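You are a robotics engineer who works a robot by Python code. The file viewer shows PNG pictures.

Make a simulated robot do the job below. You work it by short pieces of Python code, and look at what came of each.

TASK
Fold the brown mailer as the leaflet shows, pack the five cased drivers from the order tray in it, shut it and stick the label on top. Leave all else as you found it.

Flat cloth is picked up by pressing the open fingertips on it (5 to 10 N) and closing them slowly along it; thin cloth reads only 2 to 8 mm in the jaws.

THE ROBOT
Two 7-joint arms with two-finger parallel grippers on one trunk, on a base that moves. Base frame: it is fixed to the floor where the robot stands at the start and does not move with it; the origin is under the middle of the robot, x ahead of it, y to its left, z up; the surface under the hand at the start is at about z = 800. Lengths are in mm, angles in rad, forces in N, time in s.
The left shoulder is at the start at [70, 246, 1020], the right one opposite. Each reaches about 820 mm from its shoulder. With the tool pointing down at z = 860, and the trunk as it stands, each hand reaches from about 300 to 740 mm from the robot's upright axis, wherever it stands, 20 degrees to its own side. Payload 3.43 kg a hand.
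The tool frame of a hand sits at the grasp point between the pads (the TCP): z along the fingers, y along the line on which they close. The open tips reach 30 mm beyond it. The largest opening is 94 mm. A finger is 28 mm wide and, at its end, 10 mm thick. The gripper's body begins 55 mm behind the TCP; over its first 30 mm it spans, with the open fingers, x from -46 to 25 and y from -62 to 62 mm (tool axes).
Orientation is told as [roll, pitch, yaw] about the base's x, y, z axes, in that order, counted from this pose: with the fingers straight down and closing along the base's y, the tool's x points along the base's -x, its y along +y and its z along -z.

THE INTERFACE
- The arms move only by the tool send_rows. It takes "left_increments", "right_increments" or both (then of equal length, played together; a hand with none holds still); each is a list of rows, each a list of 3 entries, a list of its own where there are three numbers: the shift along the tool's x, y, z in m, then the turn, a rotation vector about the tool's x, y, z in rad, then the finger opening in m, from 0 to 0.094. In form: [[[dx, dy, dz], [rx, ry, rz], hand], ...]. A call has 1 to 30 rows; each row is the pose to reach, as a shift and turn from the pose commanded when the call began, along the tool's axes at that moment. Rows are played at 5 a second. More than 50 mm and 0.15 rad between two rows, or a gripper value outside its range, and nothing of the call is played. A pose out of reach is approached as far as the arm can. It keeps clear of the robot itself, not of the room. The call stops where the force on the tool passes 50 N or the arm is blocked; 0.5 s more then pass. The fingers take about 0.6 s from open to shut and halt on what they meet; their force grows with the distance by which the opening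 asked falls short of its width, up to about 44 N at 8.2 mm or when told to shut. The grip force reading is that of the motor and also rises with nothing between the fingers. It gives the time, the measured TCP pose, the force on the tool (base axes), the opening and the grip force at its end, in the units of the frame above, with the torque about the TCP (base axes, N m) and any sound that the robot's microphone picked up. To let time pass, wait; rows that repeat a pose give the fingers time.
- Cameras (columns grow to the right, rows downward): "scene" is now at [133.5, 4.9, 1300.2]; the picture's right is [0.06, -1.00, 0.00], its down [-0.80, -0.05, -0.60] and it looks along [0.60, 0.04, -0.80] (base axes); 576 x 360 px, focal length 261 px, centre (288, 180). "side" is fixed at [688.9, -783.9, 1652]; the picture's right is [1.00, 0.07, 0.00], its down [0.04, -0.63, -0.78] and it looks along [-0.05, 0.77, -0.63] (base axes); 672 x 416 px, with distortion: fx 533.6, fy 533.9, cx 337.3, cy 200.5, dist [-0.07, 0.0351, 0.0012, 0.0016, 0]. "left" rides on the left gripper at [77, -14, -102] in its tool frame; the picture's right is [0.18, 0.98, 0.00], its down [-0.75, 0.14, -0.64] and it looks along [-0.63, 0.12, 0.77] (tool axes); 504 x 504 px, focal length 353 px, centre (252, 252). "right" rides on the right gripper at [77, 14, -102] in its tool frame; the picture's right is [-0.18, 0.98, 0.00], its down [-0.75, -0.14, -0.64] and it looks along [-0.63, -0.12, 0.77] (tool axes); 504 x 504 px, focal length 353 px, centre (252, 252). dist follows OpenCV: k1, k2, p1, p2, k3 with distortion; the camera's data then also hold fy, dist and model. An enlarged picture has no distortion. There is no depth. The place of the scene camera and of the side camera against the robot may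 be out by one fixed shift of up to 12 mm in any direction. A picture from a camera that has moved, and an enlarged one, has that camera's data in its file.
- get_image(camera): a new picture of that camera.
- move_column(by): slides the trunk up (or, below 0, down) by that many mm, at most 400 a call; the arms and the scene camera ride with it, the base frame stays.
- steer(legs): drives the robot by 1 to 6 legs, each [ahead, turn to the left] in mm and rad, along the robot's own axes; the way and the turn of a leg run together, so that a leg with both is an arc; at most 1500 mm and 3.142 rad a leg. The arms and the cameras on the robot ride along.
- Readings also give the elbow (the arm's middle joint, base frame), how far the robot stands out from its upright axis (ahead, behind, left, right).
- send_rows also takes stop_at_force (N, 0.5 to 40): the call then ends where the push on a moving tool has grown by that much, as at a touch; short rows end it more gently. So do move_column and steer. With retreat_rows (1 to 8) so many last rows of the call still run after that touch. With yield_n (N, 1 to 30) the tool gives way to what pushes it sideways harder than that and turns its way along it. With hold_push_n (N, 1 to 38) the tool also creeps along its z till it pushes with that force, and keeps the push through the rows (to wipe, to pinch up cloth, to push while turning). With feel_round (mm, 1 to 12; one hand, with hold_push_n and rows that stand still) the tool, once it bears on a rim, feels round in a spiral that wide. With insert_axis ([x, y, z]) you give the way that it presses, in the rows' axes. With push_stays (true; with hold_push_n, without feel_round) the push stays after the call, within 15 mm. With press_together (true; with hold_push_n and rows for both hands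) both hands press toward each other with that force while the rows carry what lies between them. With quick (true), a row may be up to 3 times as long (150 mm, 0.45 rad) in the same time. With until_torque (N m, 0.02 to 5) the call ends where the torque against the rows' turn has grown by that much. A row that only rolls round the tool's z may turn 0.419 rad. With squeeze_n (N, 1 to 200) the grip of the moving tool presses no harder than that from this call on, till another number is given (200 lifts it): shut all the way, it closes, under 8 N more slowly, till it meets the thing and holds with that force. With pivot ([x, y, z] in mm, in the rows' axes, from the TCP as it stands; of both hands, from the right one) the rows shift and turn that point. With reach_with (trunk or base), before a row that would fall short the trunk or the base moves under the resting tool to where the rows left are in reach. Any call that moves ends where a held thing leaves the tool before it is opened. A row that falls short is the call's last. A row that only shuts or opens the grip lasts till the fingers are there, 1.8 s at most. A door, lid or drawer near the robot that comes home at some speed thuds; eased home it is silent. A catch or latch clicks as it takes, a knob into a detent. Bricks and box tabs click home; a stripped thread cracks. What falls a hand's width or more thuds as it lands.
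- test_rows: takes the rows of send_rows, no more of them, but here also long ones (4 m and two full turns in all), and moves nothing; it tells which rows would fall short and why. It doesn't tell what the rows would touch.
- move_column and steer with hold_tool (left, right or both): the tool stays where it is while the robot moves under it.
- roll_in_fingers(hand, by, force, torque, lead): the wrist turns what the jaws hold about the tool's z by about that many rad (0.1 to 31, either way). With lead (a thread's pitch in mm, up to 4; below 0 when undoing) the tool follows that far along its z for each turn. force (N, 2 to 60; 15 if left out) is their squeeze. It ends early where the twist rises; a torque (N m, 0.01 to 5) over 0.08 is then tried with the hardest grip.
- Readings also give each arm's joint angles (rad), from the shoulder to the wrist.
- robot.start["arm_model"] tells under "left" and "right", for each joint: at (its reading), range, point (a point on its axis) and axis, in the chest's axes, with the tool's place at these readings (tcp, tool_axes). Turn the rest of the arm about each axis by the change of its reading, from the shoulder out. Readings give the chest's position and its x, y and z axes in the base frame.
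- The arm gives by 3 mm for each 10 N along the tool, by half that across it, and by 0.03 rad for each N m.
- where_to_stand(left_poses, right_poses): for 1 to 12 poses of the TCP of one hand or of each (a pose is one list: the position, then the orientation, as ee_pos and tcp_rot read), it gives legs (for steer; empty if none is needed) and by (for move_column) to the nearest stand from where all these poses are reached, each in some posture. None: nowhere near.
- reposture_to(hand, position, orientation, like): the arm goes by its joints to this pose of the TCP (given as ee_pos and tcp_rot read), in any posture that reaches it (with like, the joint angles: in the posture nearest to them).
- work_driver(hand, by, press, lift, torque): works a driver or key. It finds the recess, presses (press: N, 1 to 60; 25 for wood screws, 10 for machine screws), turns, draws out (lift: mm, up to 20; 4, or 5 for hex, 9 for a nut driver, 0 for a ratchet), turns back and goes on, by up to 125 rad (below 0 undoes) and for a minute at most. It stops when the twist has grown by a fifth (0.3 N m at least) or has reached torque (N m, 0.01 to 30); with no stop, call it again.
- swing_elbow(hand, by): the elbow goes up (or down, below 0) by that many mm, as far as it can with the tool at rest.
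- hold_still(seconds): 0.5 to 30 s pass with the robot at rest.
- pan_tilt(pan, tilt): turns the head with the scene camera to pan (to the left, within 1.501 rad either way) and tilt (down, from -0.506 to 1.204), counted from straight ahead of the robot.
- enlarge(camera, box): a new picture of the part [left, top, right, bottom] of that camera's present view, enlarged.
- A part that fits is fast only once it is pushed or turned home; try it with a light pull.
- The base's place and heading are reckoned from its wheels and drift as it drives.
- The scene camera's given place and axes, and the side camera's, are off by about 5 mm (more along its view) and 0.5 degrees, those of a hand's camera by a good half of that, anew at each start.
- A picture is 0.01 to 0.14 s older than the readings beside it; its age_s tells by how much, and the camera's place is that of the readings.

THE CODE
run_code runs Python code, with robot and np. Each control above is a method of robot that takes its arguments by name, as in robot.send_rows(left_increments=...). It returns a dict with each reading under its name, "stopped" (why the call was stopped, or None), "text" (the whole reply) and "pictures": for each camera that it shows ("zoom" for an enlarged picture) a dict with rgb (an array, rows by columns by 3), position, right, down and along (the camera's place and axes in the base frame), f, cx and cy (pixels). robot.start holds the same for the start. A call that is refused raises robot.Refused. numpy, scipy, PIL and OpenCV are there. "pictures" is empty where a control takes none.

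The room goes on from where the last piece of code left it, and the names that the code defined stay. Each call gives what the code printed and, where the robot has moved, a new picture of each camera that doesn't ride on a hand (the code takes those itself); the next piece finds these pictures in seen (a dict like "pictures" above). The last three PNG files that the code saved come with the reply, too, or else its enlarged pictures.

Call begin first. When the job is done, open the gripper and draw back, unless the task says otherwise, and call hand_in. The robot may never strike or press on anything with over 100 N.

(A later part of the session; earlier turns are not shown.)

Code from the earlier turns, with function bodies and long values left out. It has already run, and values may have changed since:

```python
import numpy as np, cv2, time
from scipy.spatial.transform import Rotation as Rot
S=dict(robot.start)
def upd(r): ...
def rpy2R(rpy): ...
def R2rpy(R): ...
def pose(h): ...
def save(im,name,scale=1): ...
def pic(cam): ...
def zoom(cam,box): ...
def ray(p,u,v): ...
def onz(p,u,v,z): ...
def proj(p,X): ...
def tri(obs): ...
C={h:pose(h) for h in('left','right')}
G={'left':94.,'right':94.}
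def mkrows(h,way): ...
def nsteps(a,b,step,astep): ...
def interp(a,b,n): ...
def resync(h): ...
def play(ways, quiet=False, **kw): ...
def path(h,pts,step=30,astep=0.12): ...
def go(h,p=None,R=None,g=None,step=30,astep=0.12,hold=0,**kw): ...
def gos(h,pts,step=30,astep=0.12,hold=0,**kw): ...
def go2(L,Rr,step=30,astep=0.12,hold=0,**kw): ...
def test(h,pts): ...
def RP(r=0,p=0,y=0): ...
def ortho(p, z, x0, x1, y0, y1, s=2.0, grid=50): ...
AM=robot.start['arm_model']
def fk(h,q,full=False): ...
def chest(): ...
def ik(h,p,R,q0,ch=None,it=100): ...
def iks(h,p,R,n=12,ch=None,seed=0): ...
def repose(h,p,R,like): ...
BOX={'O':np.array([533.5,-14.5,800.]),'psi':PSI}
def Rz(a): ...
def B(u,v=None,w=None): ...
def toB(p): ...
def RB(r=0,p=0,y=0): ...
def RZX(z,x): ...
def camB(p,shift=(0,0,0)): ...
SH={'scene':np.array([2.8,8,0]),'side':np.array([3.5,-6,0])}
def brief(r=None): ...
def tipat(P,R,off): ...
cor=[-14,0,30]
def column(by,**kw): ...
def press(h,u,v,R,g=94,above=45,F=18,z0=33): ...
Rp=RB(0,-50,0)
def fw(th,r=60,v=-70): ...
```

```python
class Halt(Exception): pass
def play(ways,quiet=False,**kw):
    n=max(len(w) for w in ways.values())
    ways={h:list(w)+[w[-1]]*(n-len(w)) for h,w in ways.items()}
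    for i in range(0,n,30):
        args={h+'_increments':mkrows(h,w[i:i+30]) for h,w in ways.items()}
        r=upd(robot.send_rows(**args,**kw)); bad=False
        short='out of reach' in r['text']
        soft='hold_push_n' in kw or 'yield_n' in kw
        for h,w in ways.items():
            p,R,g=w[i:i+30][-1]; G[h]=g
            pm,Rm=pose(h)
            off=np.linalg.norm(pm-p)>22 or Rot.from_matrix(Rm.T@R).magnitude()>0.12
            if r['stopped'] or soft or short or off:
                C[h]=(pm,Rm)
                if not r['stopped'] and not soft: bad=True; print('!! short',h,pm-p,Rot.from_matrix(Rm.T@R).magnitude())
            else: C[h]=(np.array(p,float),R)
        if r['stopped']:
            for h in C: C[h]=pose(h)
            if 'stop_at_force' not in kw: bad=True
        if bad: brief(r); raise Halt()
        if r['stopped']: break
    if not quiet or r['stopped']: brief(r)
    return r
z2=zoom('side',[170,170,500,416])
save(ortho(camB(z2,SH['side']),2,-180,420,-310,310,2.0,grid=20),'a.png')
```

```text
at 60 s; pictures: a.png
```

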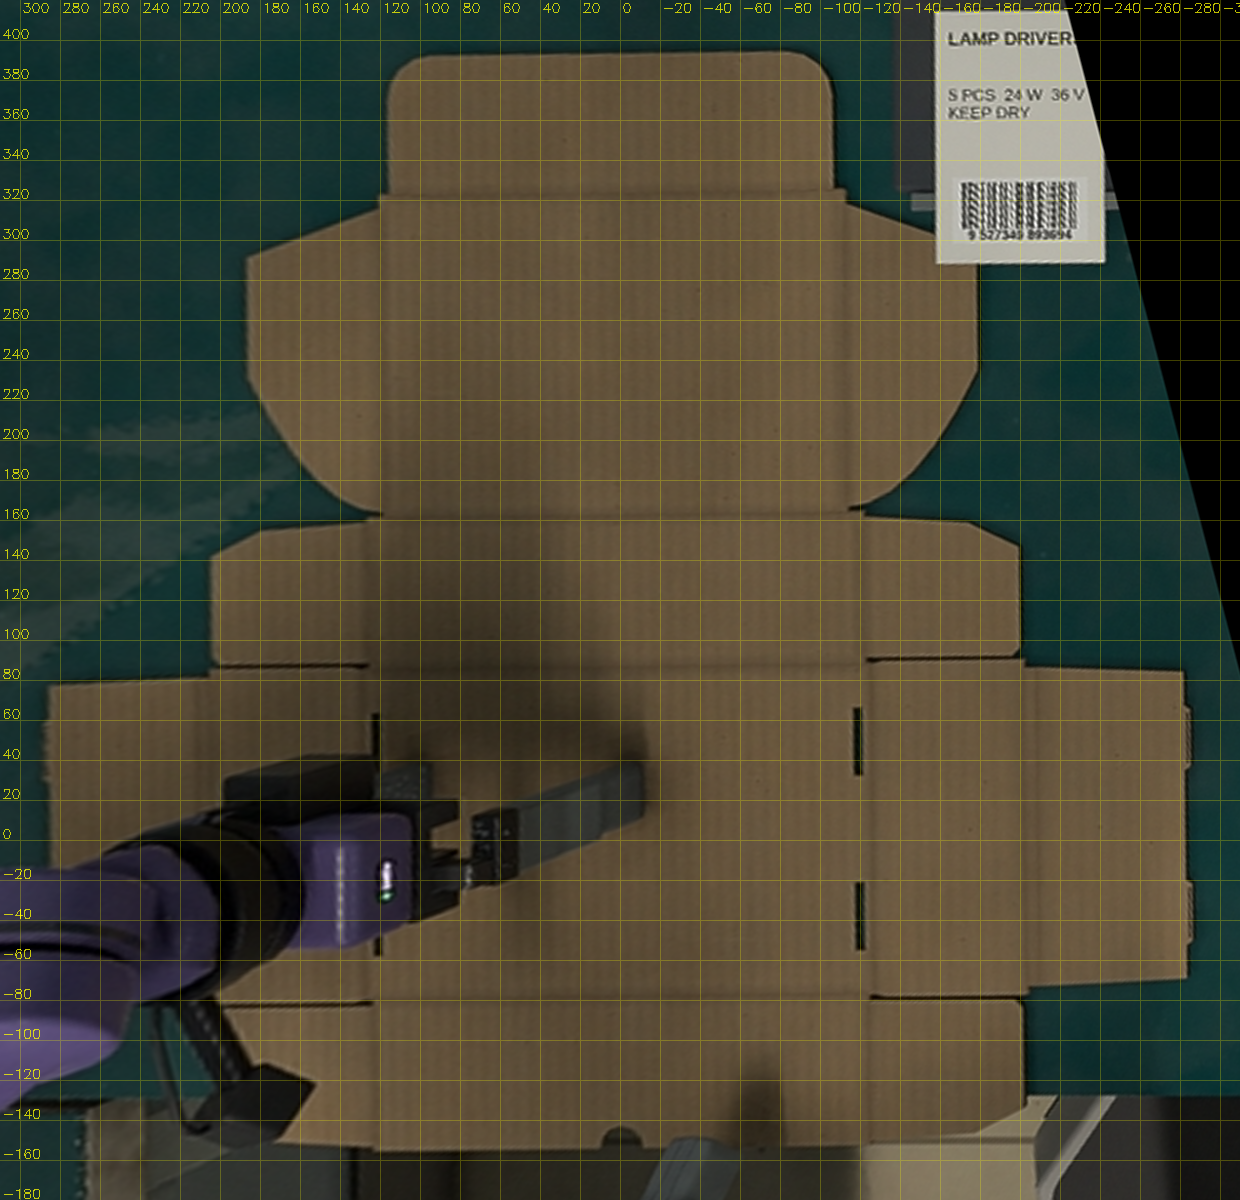

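```python
TAB={'O':BOX['O'].copy(),'psi':BOX['psi']}
def shiftB(du,dv,dpsi):
    BOX['O']=B(du,dv,0); BOX['psi']+=np.radians(dpsi)
shiftB(4,1,0.55)
for h in C: C[h]=pose(h)
Rp=RB(0,-48,0)
pts=[(tipat(B(-172,-70,25),Rp,cor),Rp,0),(tipat(B(-174,-70,-17),Rp,cor),Rp,0),(tipat(B(-145,-70,-17),Rp,cor),Rp,0)]
test('right',pts)
gos('right',pts,step=10)
go('left',B(21,43,24),RB(),step=4,hold=2)
for th in(0,15,30,50):
    go('right',tipat(fw(th),Rp,cor),step=6,hold=3)
save(zoom('side',[170,200,370,400]),'a.png',2)
```

```text
every row is in reach
L box=[21.5 43.  32.7] rpyB=[-0.  -0.1 -0.4] F=[0.4 1.1 4. ] w=93.9 gf=0.1
R box=[-175.6  -70.    -8. ] rpyB=[ -0.4 -47.8   0.3] F=[0.4 0.2 1. ] w=0.2 gf=34.5
L box=[21.5 43.  32.5] rpyB=[-0.  -0.1 -0.4] F=[-1.3  3.  21. ] w=93.9 gf=0.1
R box=[-177.4  -70.    -7.9] rpyB=[ -0.3 -48.1   0.1] F=[-0.1  0.2  0.1] w=0.2 gf=33.7
L box=[21.5 42.9 32.5] rpyB=[-0.  -0.1 -0.4] F=[-1.2  1.9 20.4] w=93.9 gf=0.1
R box=[-176.1  -68.7    9.8] rpyB=[ -0.3 -48.    0.3] F=[-2.6 -0.7 -3. ] w=0.2 gf=33.8
L box=[21.5 42.9 32.5] rpyB=[-0.  -0.1 -0.4] F=[-1.5  1.7 21.2] w=93.9 gf=0.1
R box=[-173.4  -70.3   26.2] rpyB=[ -0.3 -48.    0.3] F=[-2.4 -0.7 -3.3] w=0.2 gf=34.4
L box=[21.5 42.9 32.5] rpyB=[-0.  -0.1 -0.3] F=[-2.4  1.5 21. ] w=93.9 gf=0.1
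R box=[-168.9  -69.4   40.1] rpyB=[ -0.4 -47.7   0.1] F=[-2.6 -0.1 -4.1] w=0.2 gf=34.4
L box=[21.6 42.8 32.5] rpyB=[-0.  -0.1 -0.3] F=[ 0.8  1.8 20.6] w=93.9 gf=0.0
R box=[-155.9  -70.5   58. ] rpyB=[ -0.3 -47.7   0.2] F=[-3.4  0.  -3.8] w=0.2 gf=34.4
at 70 s; pictures: scene, side, a.png
```

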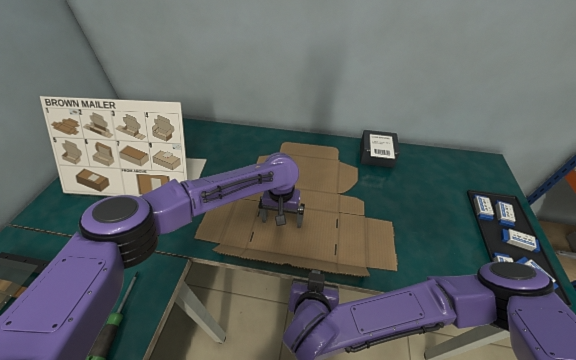

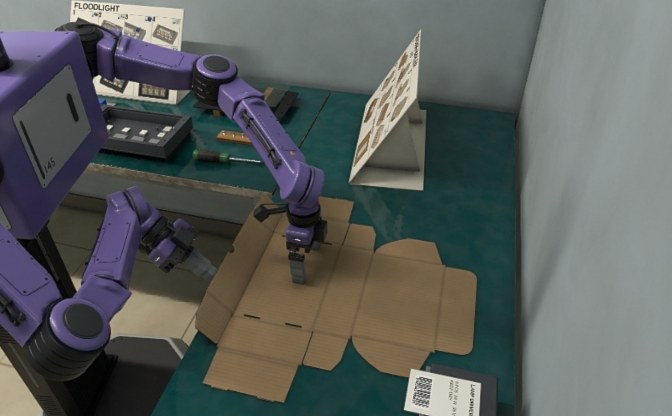

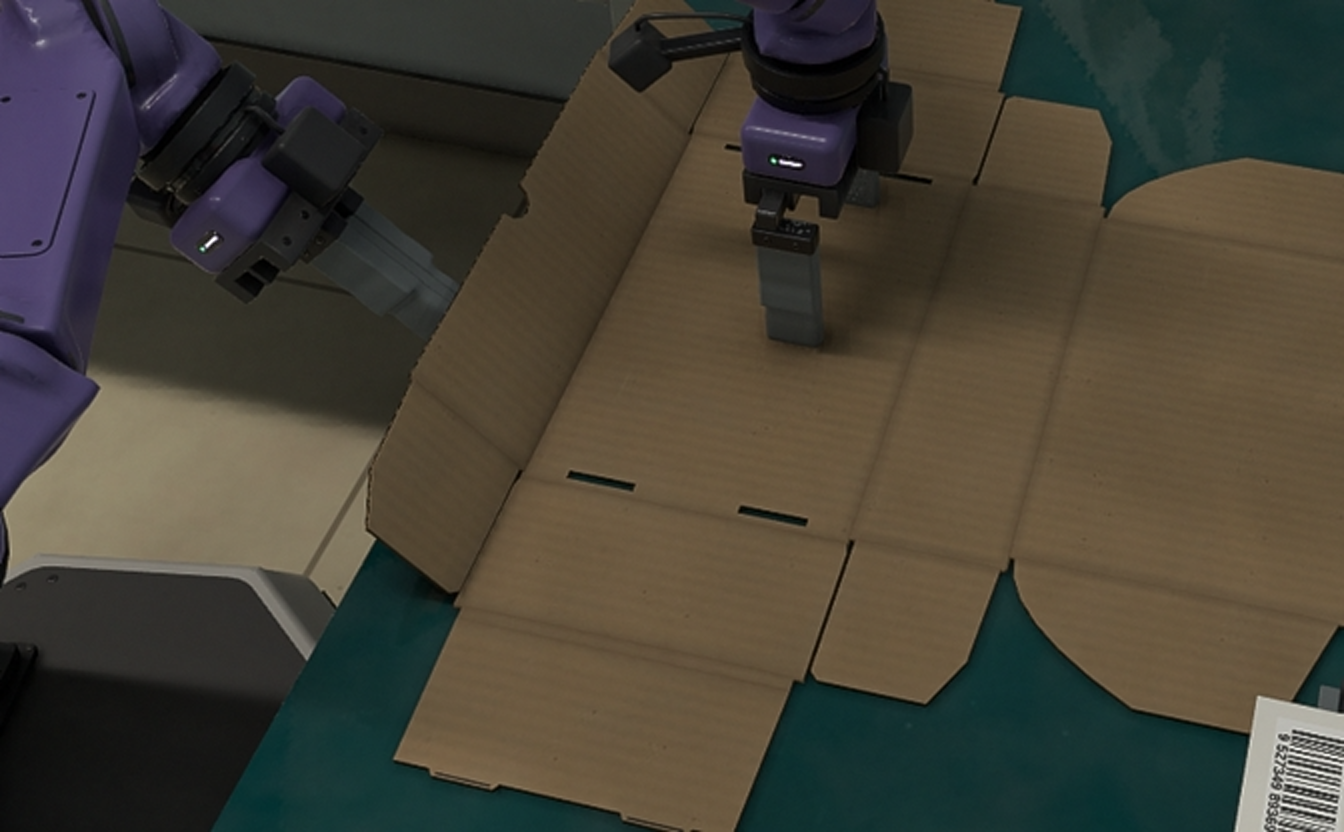

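```python
def Tm(R=np.eye(3),t=(0,0,0)):
    T=np.eye(4);T[:3,:3]=R;T[:3,3]=t;return T
def hinge(pt,ax,deg):
    R=Rot.from_rotvec(np.array(ax,float)*np.radians(deg)).as_matrix();pt=np.array(pt,float);return Tm(R,pt-R@pt)
A=dict(front=0,back=0,lid=0,tuck=0,dL=0,dR=0,eFL=0,eFR=0,eBL=0,eBR=0,sL=0,sR=0,bL=0,bR=0,iL=0,iR=0)
def model(A):
    W=1.5;P={}
    def add(n,T,pts): P[n]=np.array([(T@np.array([a,b,W,1]))[:3] for a,b in pts])
    I=np.eye(4)
    add('floor',I,[(-83,-127.5),(-83,127.5),(83,127.5),(83,-127.5)])
    Tf=hinge((-83,0,W),(0,1,0),A['front']);add('front',Tf,[(-83,-124),(-83,124),(-158.5,124),(-158.5,-124)])
    Tb=hinge((83,0,W),(0,-1,0),A['back']);add('back',Tb,[(83,-124),(83,124),(158.5,124),(158.5,-124)])
    Tl=Tb@hinge((158.5,0,W),(0,-1,0),A['lid']);add('lid',Tl,[(158.5,-116),(158.5,116),(319,116),(319,-116)])
    Tt=Tl@hinge((319,0,W),(0,-1,0),A['tuck']);add('tuck',Tt,[(319,-111),(319,111),(368,111),(383,105),(389,90),(389,-90),(383,-105),(368,-111)])
    for s,n in((1,'L'),(-1,'R')):
        T=Tl@hinge((0,116*s,W),(s,0,0),A['d'+n]);add('d'+n,T,[(161,116*s),(164,128*s),(175,146*s),(197,164*s),(229,182*s),(289,182*s),(313,116*s)])
        T=Tf@hinge((0,124*s,W),(s,0,0),A['eF'+n]);add('eF'+n,T,[(-86,124*s),(-86,202*s),(-141,202*s),(-152.5,177*s),(-156.5,124*s)])
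        T=Tb@hinge((0,124*s,W),(s,0,0),A['eB'+n]);add('eB'+n,T,[(86,124*s),(86,202*s),(141,202*s),(152.5,177*s),(156.5,124*s)])
        T=hinge((0,127.5*s,W),(s,0,0),A['s'+n]);add('s'+n,T,[(-83,127.5*s),(-83,203.5*s),(83,203.5*s),(83,127.5*s)])
        T=T@hinge((0,203.5*s,W),(s,0,0),A['b'+n]);T=T@hinge((0,210.5*s,W),(s,0,0),A['i'+n]);add('i'+n,T,[(-80,210.5*s),(-76.5,283.5*s),(76.5,283.5*s),(80,210.5*s)])
    return P
def overlay(p,cam=None,A_=None,scale=2,names=None):
    q=camB(p,SH.get(cam,(0,0,0)));im=cv2.resize(p['rgb'],None,fx=scale,fy=scale,interpolation=cv2.INTER_CUBIC)
    for n,pts in model(A_ or A).items():
        if names and n not in names: continue
        if ((pts-q['position'])@q['along']).min()<10: continue
        uv=proj(q,pts)*scale-.5
        cv2.polylines(im,[np.round(uv*8).astype(np.int32)],True,(0,255,255),1,cv2.LINE_AA,3)
    return im
def fit(p,cam,key,panel,idx,uv,scale=2,rng=(-20,200)):
    q=camB(p,SH.get(cam,(0,0,0)));best=[]
    for a in np.arange(*rng,0.5):
        best.append((np.linalg.norm(proj(q,model({**A,key:a})[panel][idx])[0]*scale-np.array(uv)),a))
    e,a=min(best);print(key,a,'err px',round(e,1));return a
for th in(70,85,95):
    go('right',tipat(fw(th),Rp,cor),step=6,hold=3)
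s1=zoom('side',[170,200,370,400]);save(overlay(s1,'side',{**A,'front':95}),'a.png')
go('right',tipat(fw(40,75),Rp,cor),step=10,hold=3)
s2=zoom('side',[170,200,370,400]);save(overlay(s2,'side',{**A,'front':70}),'b.png')
```

```text
L box=[21.6 42.8 32.5] rpyB=[-0.  -0.1 -0.3] F=[ 0.2  1.9 20.3] w=93.9 gf=0.0
R box=[-138.4  -69.6   69.2] rpyB=[ -0.3 -47.8   0.3] F=[-4.7  0.2 -1.2] w=0.2 gf=34.1
L box=[21.6 42.8 32.5] rpyB=[ 0.1 -0.1 -0.1] F=[ 0.   1.1 19.7] w=93.9 gf=0.1
R box=[-122.1  -70.8   72.3] rpyB=[ -0.1 -48.    0.3] F=[-3.6  0.9 -1.5] w=0.2 gf=34.2
L box=[21.6 42.8 32.5] rpyB=[ 0.1 -0.1 -0.1] F=[ 0.2  1.6 19.8] w=93.9 gf=0.0
R box=[-110.9  -71.    72.7] rpyB=[ -0.1 -48.1   0.3] F=[-3.   0.6 -0.4] w=0.2 gf=34.3
L box=[21.6 42.8 32.5] rpyB=[ 0.1 -0.1 -0.1] F=[-1.4  2.7 20.9] w=93.9 gf=0.1
R box=[-171.   -69.    59.7] rpyB=[ -0.2 -48.    0.3] F=[-0.3  0.6  0. ] w=0.2 gf=33.8
at 77 s; pictures: scene, side, a.png, b.png
```

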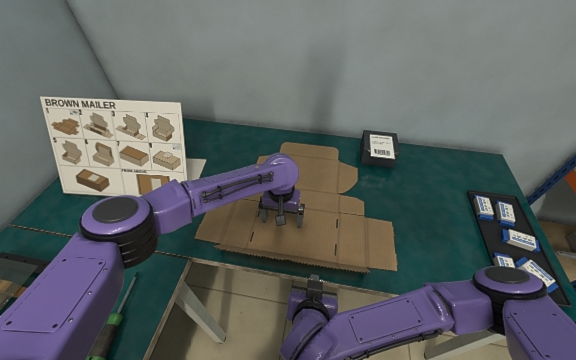

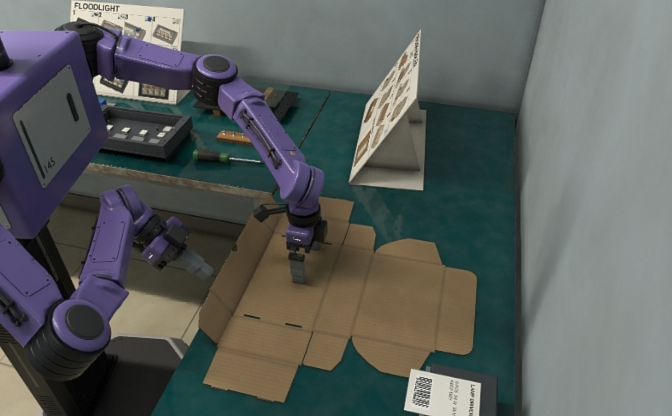

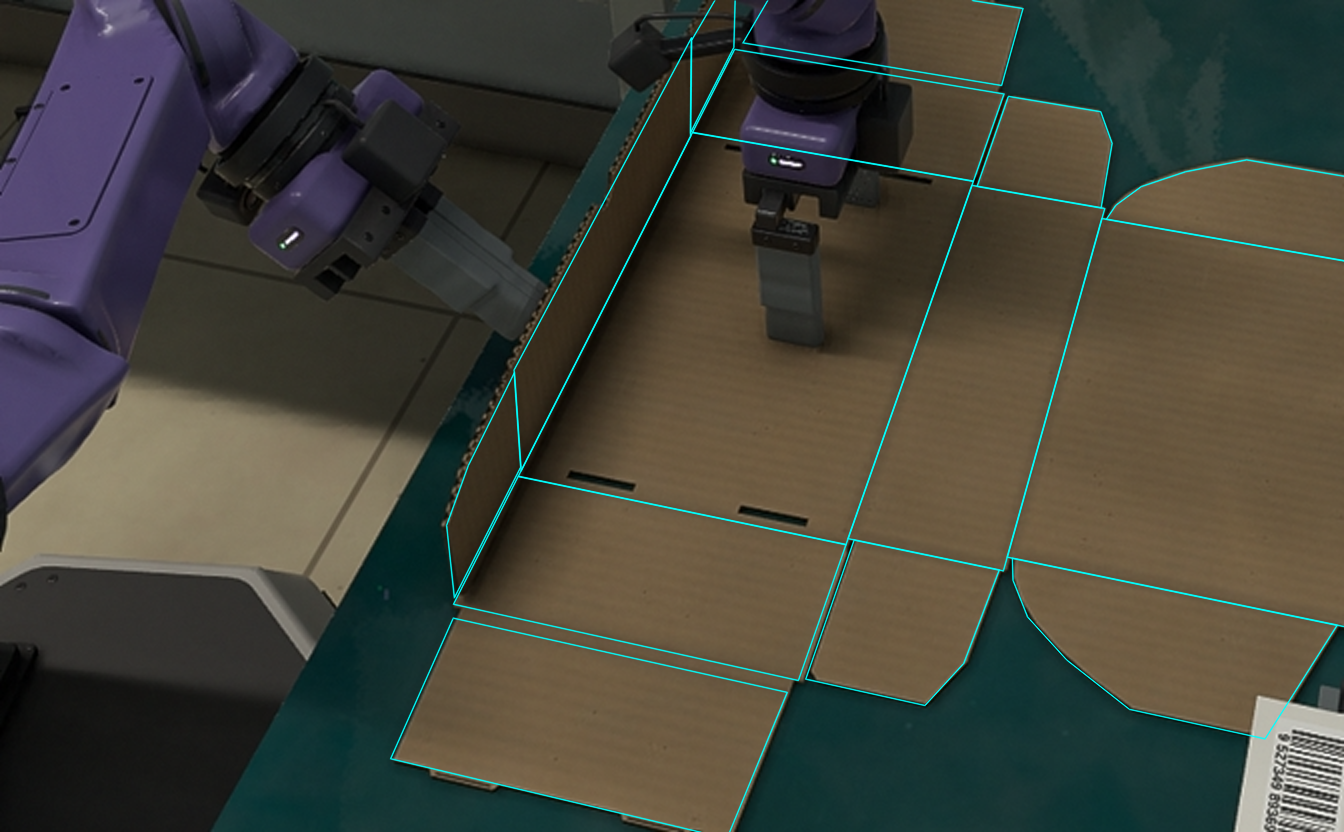

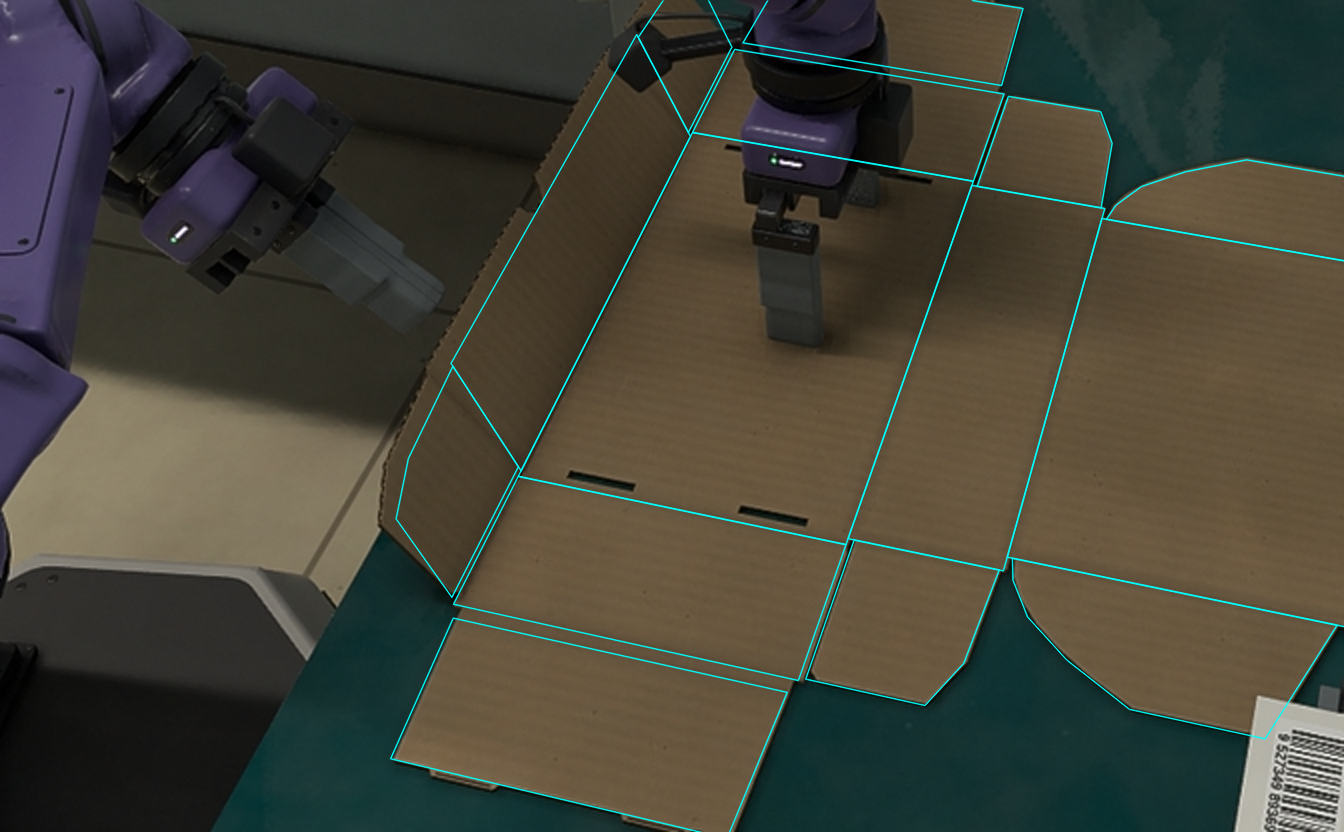

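```python
fit(s2,'side','front','eFR',2,(381,520))
gos('right',[(tipat(fw(th),Rp,cor),) for th in(55,70,85,100,110,120,126)],step=7,hold=5)
s1=zoom('side',[170,200,370,400]);save(overlay(s1,'side',{**A,'front':126}),'a.png')
gos('right',[(tipat(fw(th),Rp,cor),) for th in(110,90,70)],step=8,hold=3)
s2=zoom('side',[170,200,370,400]);save(overlay(s2,'side',{**A,'front':90}),'b.png')
```

```text
front 61.5 err px 0.5
L box=[21.6 42.8 32.5] rpyB=[ 0.1 -0.2 -0.1] F=[ 1.1  0.9 20. ] w=93.9 gf=0.1
R box=[-79.5 -68.7  62.2] rpyB=[ -0.1 -48.    0.3] F=[-3.5  0.6  2.8] w=0.2 gf=34.6
L box=[21.7 42.8 32.5] rpyB=[ 0.1 -0.1 -0.1] F=[-1.3  1.1 21. ] w=93.9 gf=0.0
R box=[-134.5  -68.8   67.1] rpyB=[ -0.2 -48.    0.3] F=[-0.1 -0.2  0.4] w=0.2 gf=34.4
at 84 s; pictures: scene, side, a.png, b.png
```

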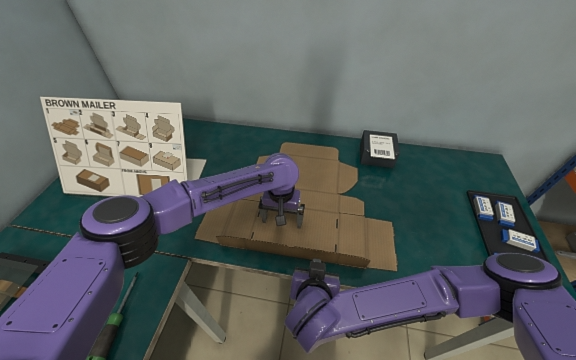

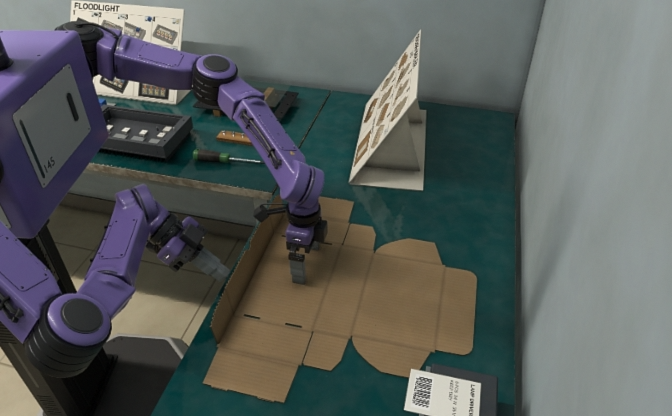

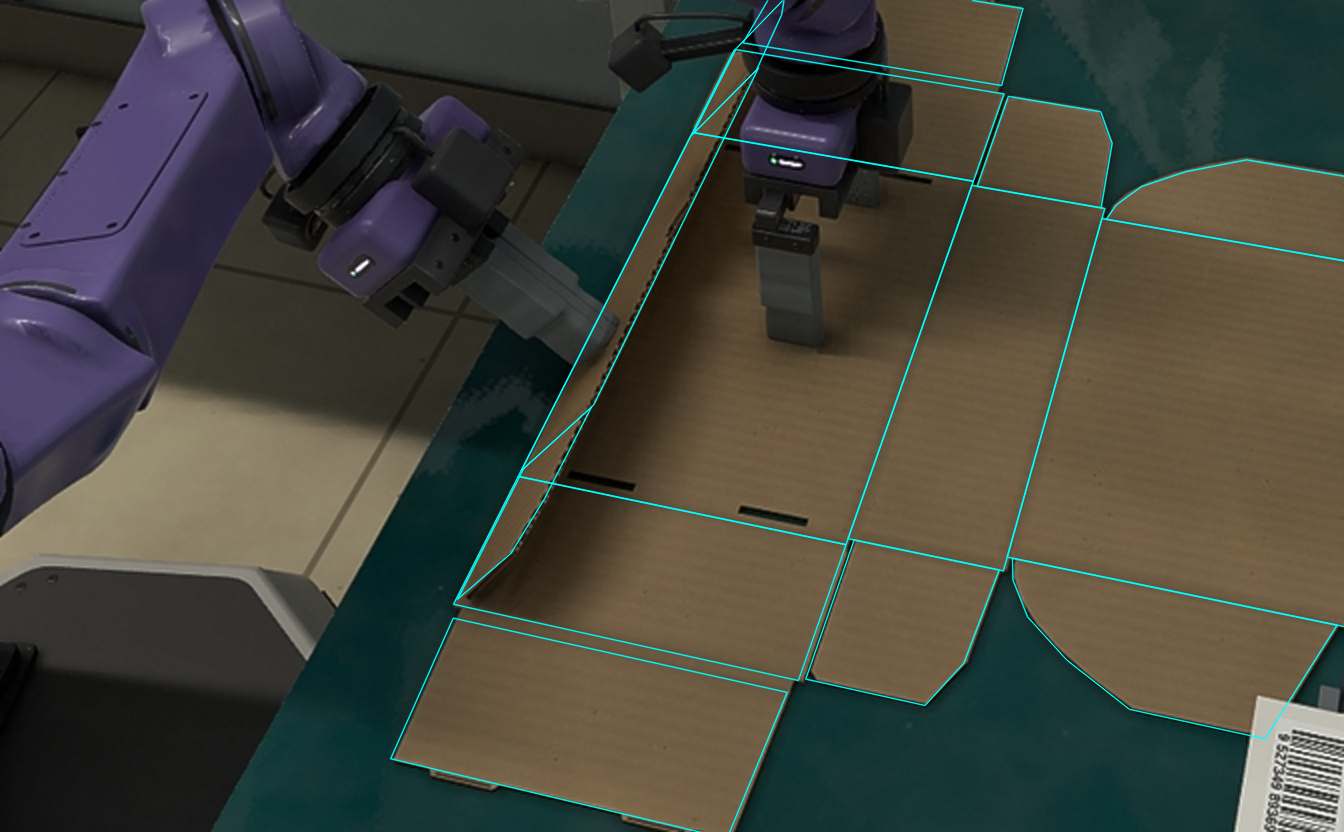

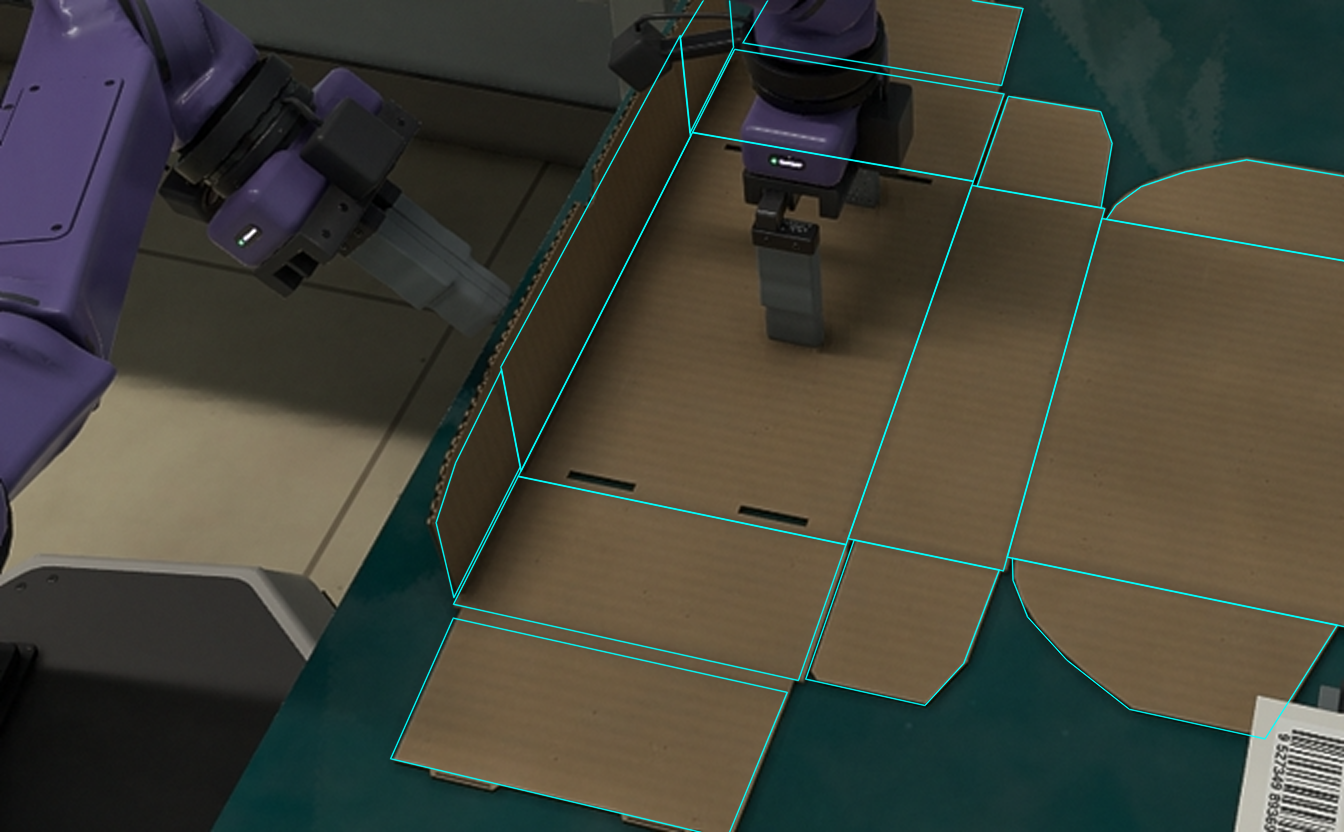

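```python
gos('right',[(tipat(fw(th),Rp,cor),) for th in(85,100,110,120,126,130.5)],step=7,hold=5)
gos('right',[(tipat(fw(th),Rp,cor),) for th in(110,90,70)],step=8,hold=3)
s2=zoom('side',[170,200,370,400]);save(overlay(s2,'side',{**A,'front':90}),'b.png')
```

```text
L box=[21.6 42.8 32.6] rpyB=[ 0.1 -0.2 -0.1] F=[ 2.7 -0.5 19.8] w=93.9 gf=0.0
R box=[-75.8 -69.2  58.3] rpyB=[ -0.3 -48.1   0.3] F=[-2.7  1.   2.6] w=0.2 gf=34.3
L box=[21.6 42.8 32.5] rpyB=[ 0.1 -0.2 -0.1] F=[ 2.1  0.6 20.1] w=93.9 gf=0.0
R box=[-132.9  -69.9   67. ] rpyB=[ -0.3 -48.1   0.3] F=[-0.3  0.4  0.5] w=0.2 gf=34.0
at 90 s; pictures: scene, side, b.png
```

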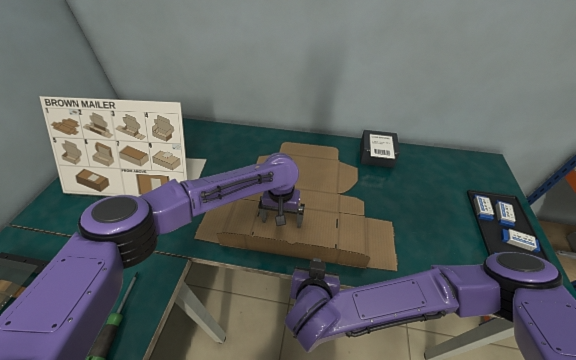

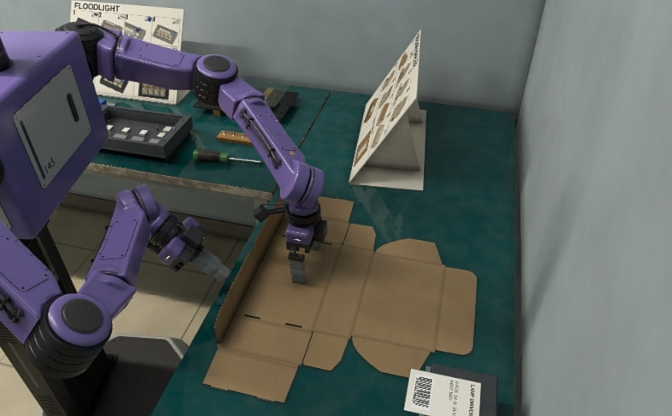

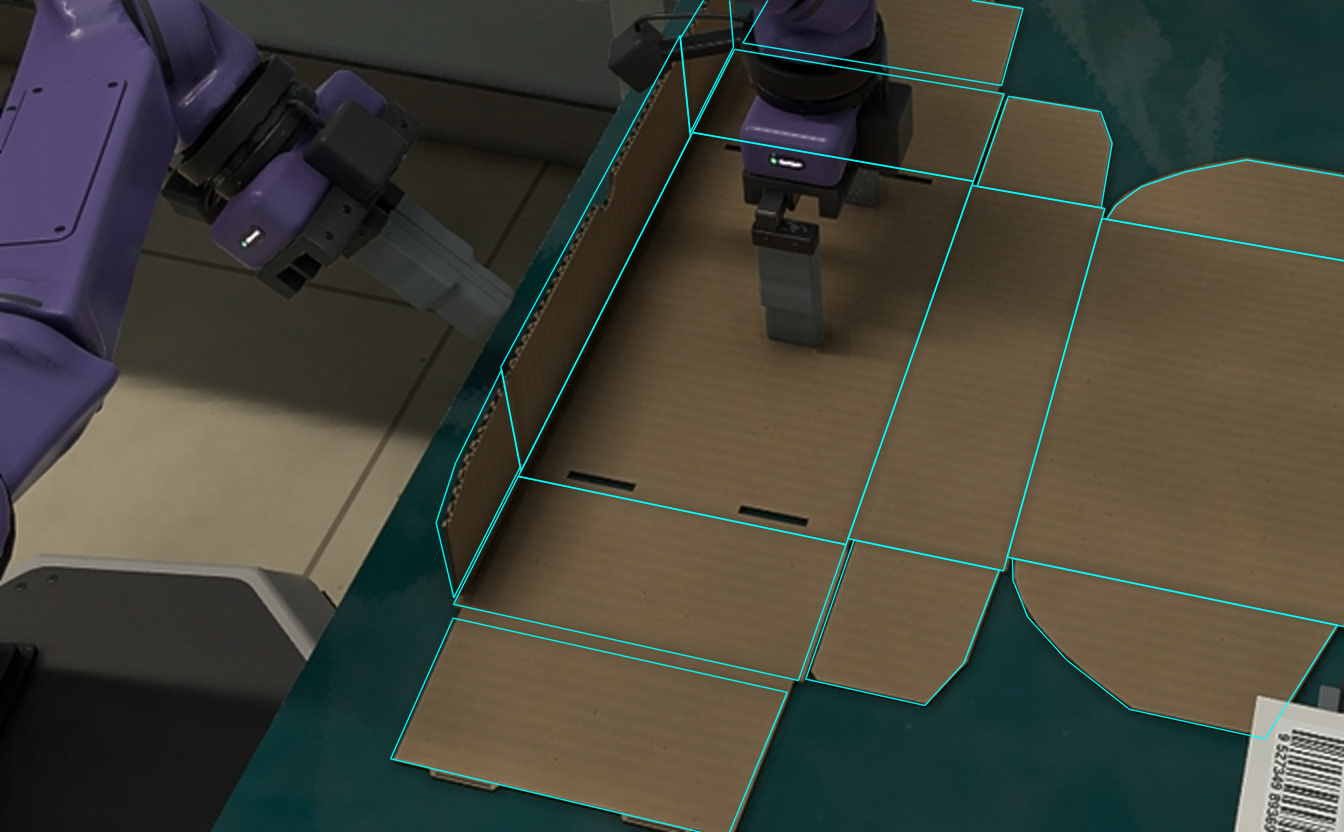

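```python
A['front']=92.5
gos('right',[(B(-130,-120,130),RB(0,-25,0)),(B(-40,-300,200),RB())])
go('left',B(15,43,130),RB())
def track(h,poses,q0=None,ch=None,verbose=True):
    q=np.array(S[h+'_joint angles'] if q0 is None else q0);lim=np.array(AM[h]['range']);out=[]
    for p,R in poses:
        q,e,a,pts=ik(h,p,R,q,ch,it=60); out.append(q)
        if verbose: print(np.round(q,2).tolist(),'err',round(e,1),round(a,3),'marg',round(np.minimum(q-lim[:,0],lim[:,1]-q).min(),2),'elbow',pts[3],'wrist',pts[5])
    return out
def lidR(al,inc=0):
    a=np.radians(al);d=np.array([np.cos(a),0,np.sin(a)]);n=np.array([-np.sin(a),0,np.cos(a)])
    return RZX(np.array([0,1,0])*np.cos(np.radians(inc))-n*np.sin(np.radians(inc)),-d)
def lidpt(ab,al,s,v,du=0):
    a=np.radians(ab);b=np.radians(al)
    return B(du+83+75.5*np.cos(a)+s*np.cos(b),v,1.5+75.5*np.sin(a)+s*np.sin(b))
for zc in(1020,1100):
    ch=(np.array([0.5,0,zc]),np.eye(3))
    print(zc)
    track('right',[(B(100,-300,150),RB(45,0,0)),(B(160,-240,75),lidR(-15)),(B(160,-165,75),lidR(-15))]+[(lidpt(a,l,86,-165,-85),lidR(l)) for a,l in((20,30),(50,55),(90,90),(130,100))],ch=ch)
    track('left',[(B(-168,20,65),RB(0,0,-90)),(B(-185,20,205),Rz(BOX['psi'])@Rot.from_rotvec([0,-.2,0]).as_matrix()@rpy2R([0,0,-np.pi/2])),(B(-100,43,33),RB(0,-25,0))],ch=ch)
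```

```text
L box=[21.6 42.8 32.5] rpyB=[ 0.1 -0.2 -0.1] F=[ 1.2  0.5 19.9] w=93.9 gf=0.1
R box=[ -39.5 -299.8  199.7] rpyB=[ 0.1 -0.1  0.3] F=[ 0.3 -0.  -0.5] w=0.2 gf=33.7
L box=[ 15.   43.8 130.6] rpyB=[-0.1  0.1  0.1] F=[ 0.3 -0.7  0.4] w=93.9 gf=0.0
R box=[ -38.4 -299.1  200.2] rpyB=[ 0.  -0.1  0.3] F=[ 0.6 -0.8  0.6] w=0.2 gf=34.1
1020
[1.9, 1.08, 1.28, 1.27, -0.19, -1.63, 0.77] err 0.0 0.0 marg 1.07 elbow [ 226.4 -487.9 1064.5] wrist [ 560.4 -459.4 1084.3]
[1.43, 0.71, 1.25, 0.66, 0.85, -1.78, 0.48] err 0.0 0.0 marg 0.63 elbow [ 304.8 -413.5  977.5] wrist [ 620.2 -465.6  874.9]
[1.49, 0.64, 1.15, 0.79, 0.86, -1.56, 0.33] err 0.0 0.0 marg 0.75 elbow [ 317.4 -396.9  988.7] wrist [ 633.3 -391.7  874.9]
[1.51, 0.71, 1.14, 0.93, 0.83, -1.48, -0.52] err 0.0 0.0 marg 0.9 elbow [ 305.9 -415.2  993.9] wrist [ 617.  -388.8  870.3]
[1.71, 0.94, 1.1, 1.35, 0.7, -1.26, -0.99] err 0.0 0.0 marg 1.16 elbow [ 262.1 -464.9 1033.4] wrist [ 570.1 -380.5  929.8]
[1.78, 1.27, 1.18, 1.85, 0.45, -0.99, -1.59] err 0.0 0.0 marg 0.66 elbow [ 182.  -514.8 1031.7] wrist [ 473.7 -363.5  963. ]
[1.72, 1.44, 1.18, 2.1, 0.36, -0.88, -1.83] err 0.0 0.0 marg 0.42 elbow [ 136.1 -529.8 1018.7] wrist [ 411.2 -352.4  944.1]
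[2.02, 0.49, 1.27, 2.06, -0.79, -1.57, 0.19] err 0.0 0.0 marg 0.45 elbow [ 316.6  356.9 1128.8] wrist [ 375.7   34.7 1055. ]
[2.29, 0.56, 1.46, 2.1, -0.55, -1.77, 0.3] err 0.0 0.0 marg 0.42 elbow [ 268.8  375.9 1189. ] wrist [ 321.8   44.2 1191.2]
[2.06, 0.51, 1.08, 2.15, -1.44, -1.28, 1.87] err 0.0 0.0 marg 0.36 elbow [ 311.1  365.2 1132.3] wrist [ 367.6   59.5 1005.2]
1100
[1.74, 1.09, 1.28, 1.29, -0.26, -1.47, 0.6] err 0.0 0.0 marg 1.22 elbow [ 227.8 -490.4 1118.3] wrist [ 560.4 -459.4 1084.3]
[1.19, 0.39, 1.29, 0.08, 1.08, -2.13, 0.61] err 6.8 0.012 marg 0.04 elbow [ 325.4 -331.2  988.5] wrist [ 611.9 -464.   874.5]
[1.18, 0.21, 1.19, 0.06, 1.14, -2.06, 0.6] err 43.6 0.128 marg 0.03 elbow [ 333.2 -278.6  979.4] wrist [ 636.5 -354.5  857. ]
[1.25, -0.1, 1.71, 0.06, 1.51, -2.83, 0.92] err 235.6 0.983 marg 0.03 elbow [ 342.6 -188.4 1014.8] wrist [ 660.2 -163.1  909.1]
[1.38, 0.11, 2.04, 0.06, 1.55, -2.83, 0.97] err 188.4 1.131 marg 0.03 elbow [ 358.2 -252.6 1057.3] wrist [ 684.  -297.6  989.7]
[1.42, 1.23, 1.36, 1.77, 0.44, -1.02, -1.74] err 0.0 0.0 marg 0.74 elbow [ 192.9 -509.1 1075.4] wrist [ 473.7 -363.5  963. ]
[1.37, 1.37, 1.32, 2.0, 0.42, -0.93, -2.05] err 0.0 0.0 marg 0.52 elbow [ 154.3 -523.9 1075.7] wrist [ 411.2 -352.4  944.1]
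[1.84, 0.46, 1.2, 2.06, -1.05, -1.47, 0.21] err 0.0 0.0 marg 0.45 elbow [ 335.   350.8 1160.9] wrist [ 375.7   34.7 1055. ]
[2.17, 0.56, 1.36, 2.21, -0.82, -1.6, 0.33] err 0.0 0.0 marg 0.3 elbow [ 289.7  374.7 1241.8] wrist [ 321.8   44.2 1191.2]
[1.84, 0.48, 1.03, 2.1, -1.71, -1.25, 1.96] err 0.0 0.0 marg 0.41 elbow [ 333.3  356.8 1157.7] wrist [ 367.6   59.5 1005.2]
at 94 s; pictures: scene, side
```

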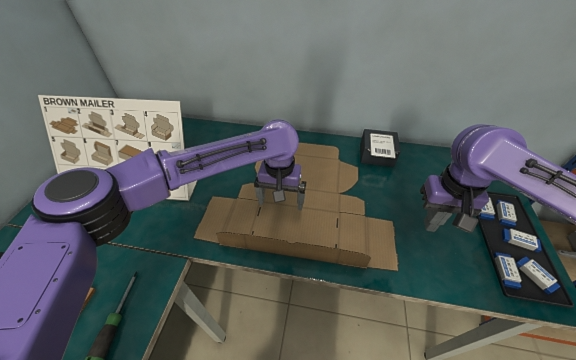

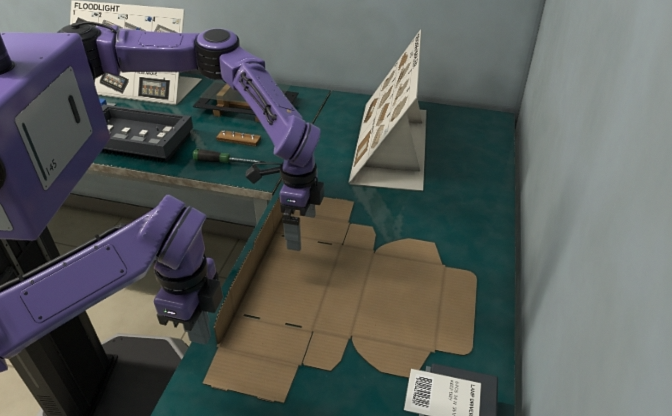

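```python
column(-165,hold_tool='both')
go('left',B(-81,20,135),RB(0,0,-90),34)
go('left',B(-81,20,66),step=12,stop_at_force=5)
save(pic('left'),'a.png',1.5)
go('left',g=0,hold=4)
def RyB(deg): return Rz(BOX['psi'])@Rot.from_rotvec([0,np.radians(deg),0]).as_matrix()@Rz(-BOX['psi'])
go('left',B(-95,20,125),RyB(-6)@RB(0,0,-90),step=10,hold=2)
save(overlay(zoom('side',[170,170,500,416]),'side'),'b.png')
```

```text
chest [-0.1, -0.4, 1024.4] None
L box=[-78.3  20.9 135. ] rpyB=[  0.1   0.3 -90. ] F=[ 0.1 -0.7 -0.3] w=33.7 gf=0.0
R box=[ -36.9 -300.1  199.4] rpyB=[0.  0.  0.3] F=[ 0.5 -0.8  0.7] w=0.2 gf=33.8
L box=[-81.1  21.2  63.6] rpyB=[  0.2   0.3 -90.2] F=[ 0.6 -0.3 -0.5] w=33.7 gf=0.1
R box=[ -37.  -300.   199.7] rpyB=[0.  0.  0.3] F=[-0.7 -0.8  0.3] w=0.2 gf=34.0
L box=[-81.1  21.3  63.6] rpyB=[  0.2   0.2 -90.1] F=[-0.1  0.7 -0.8] w=7.0 gf=44.2
R box=[ -37.2 -299.8  199.8] rpyB=[0.  0.  0.3] F=[ 0.2  0.1 -0.4] w=0.2 gf=34.5
L box=[-94.9  20.4 124.6] rpyB=[  6.2   0.  -90.1] F=[ 0.8 -0.1 -0.5] w=7.0 gf=44.0
R box=[ -37.  -299.9  199.6] rpyB=[0.  0.  0.3] F=[0.4 0.4 0. ] w=0.2 gf=33.8
at 107 s; pictures: scene, side, a.png, b.png
```

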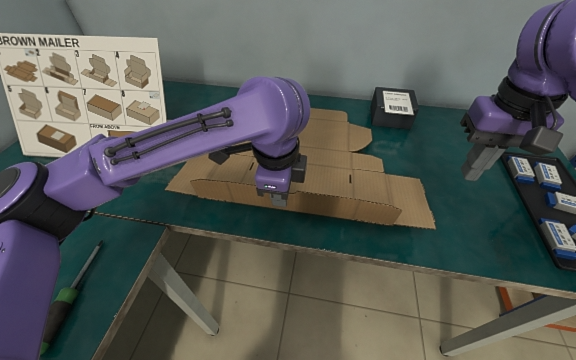

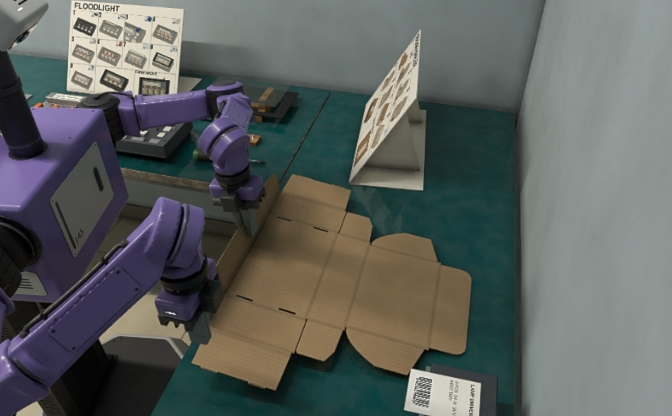

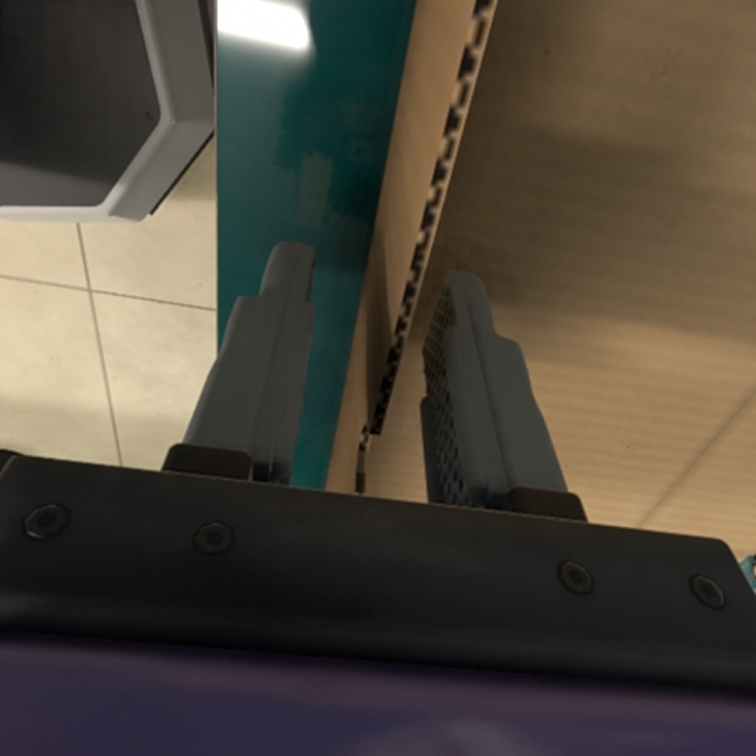

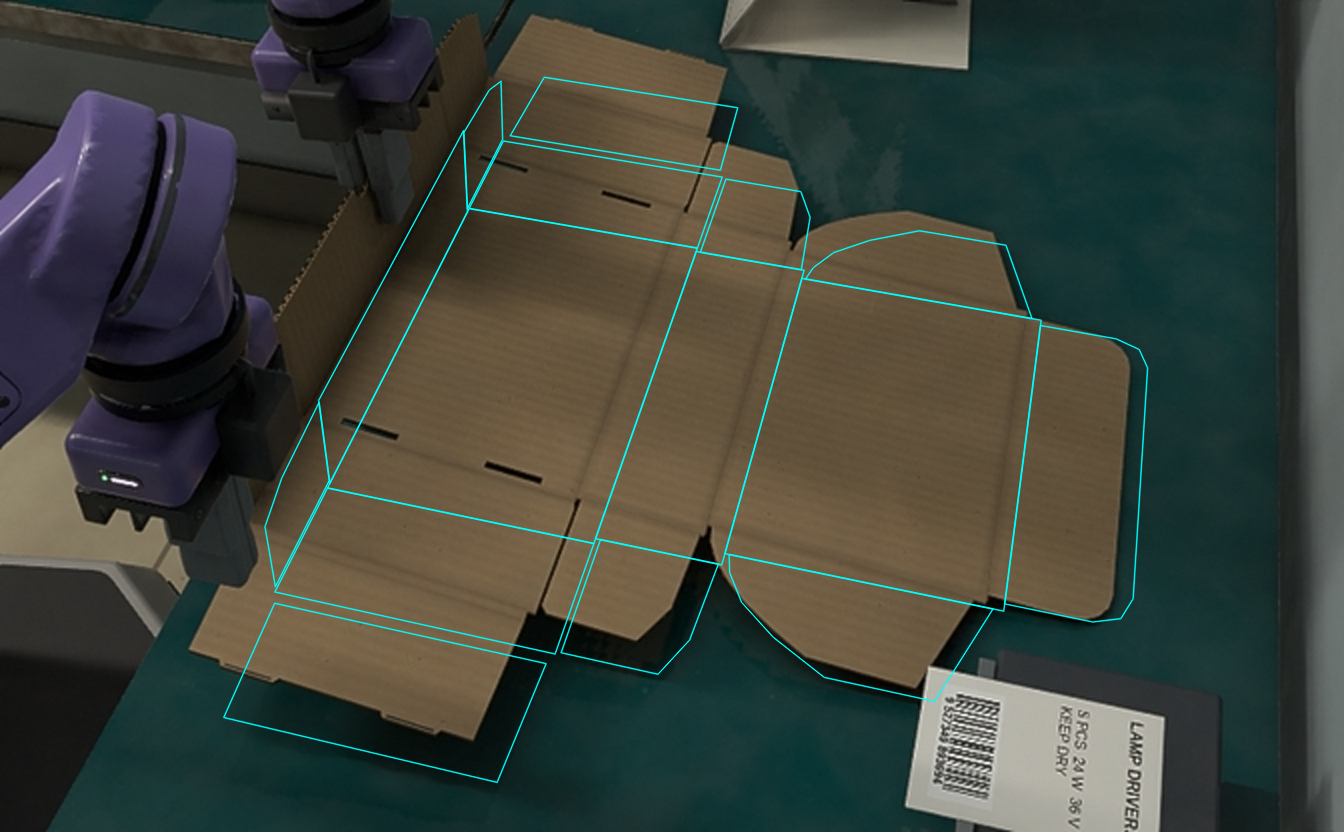

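```python
gos('right',[(B(20,-370,230),RB(20,0,0),50),(B(130,-340,170),lidR(-10,35),50)])
go('left',B(-178,20,205),RyB(-13)@RB(0,0,-90),step=12,hold=3)
s1=zoom('side',[150,150,500,416]);save(s1,'a.png',2)
pr=pic('right');save(pr,'b.png',1.5)
```

```text
L box=[-94.8  20.4 124.1] rpyB=[  6.2   0.  -90.2] F=[-0.  -0.4 -0.5] w=7.0 gf=44.2
R box=[ 125.8 -340.5  171.7] rpyB=[54.8  9.9 -0.2] F=[-0.4 -1.2 -0.5] w=49.9 gf=0.1
L box=[-175.9   21.   203.1] rpyB=[ 13.1   0.3 -89.9] F=[-0.2 -0.4 -1.2] w=7.0 gf=43.8
R box=[ 126.  -340.6  171.6] rpyB=[54.9  9.9 -0.3] F=[ 0.4 -0.  -0.4] w=49.9 gf=0.1
at 114 s; pictures: scene, side, a.png, b.png
```

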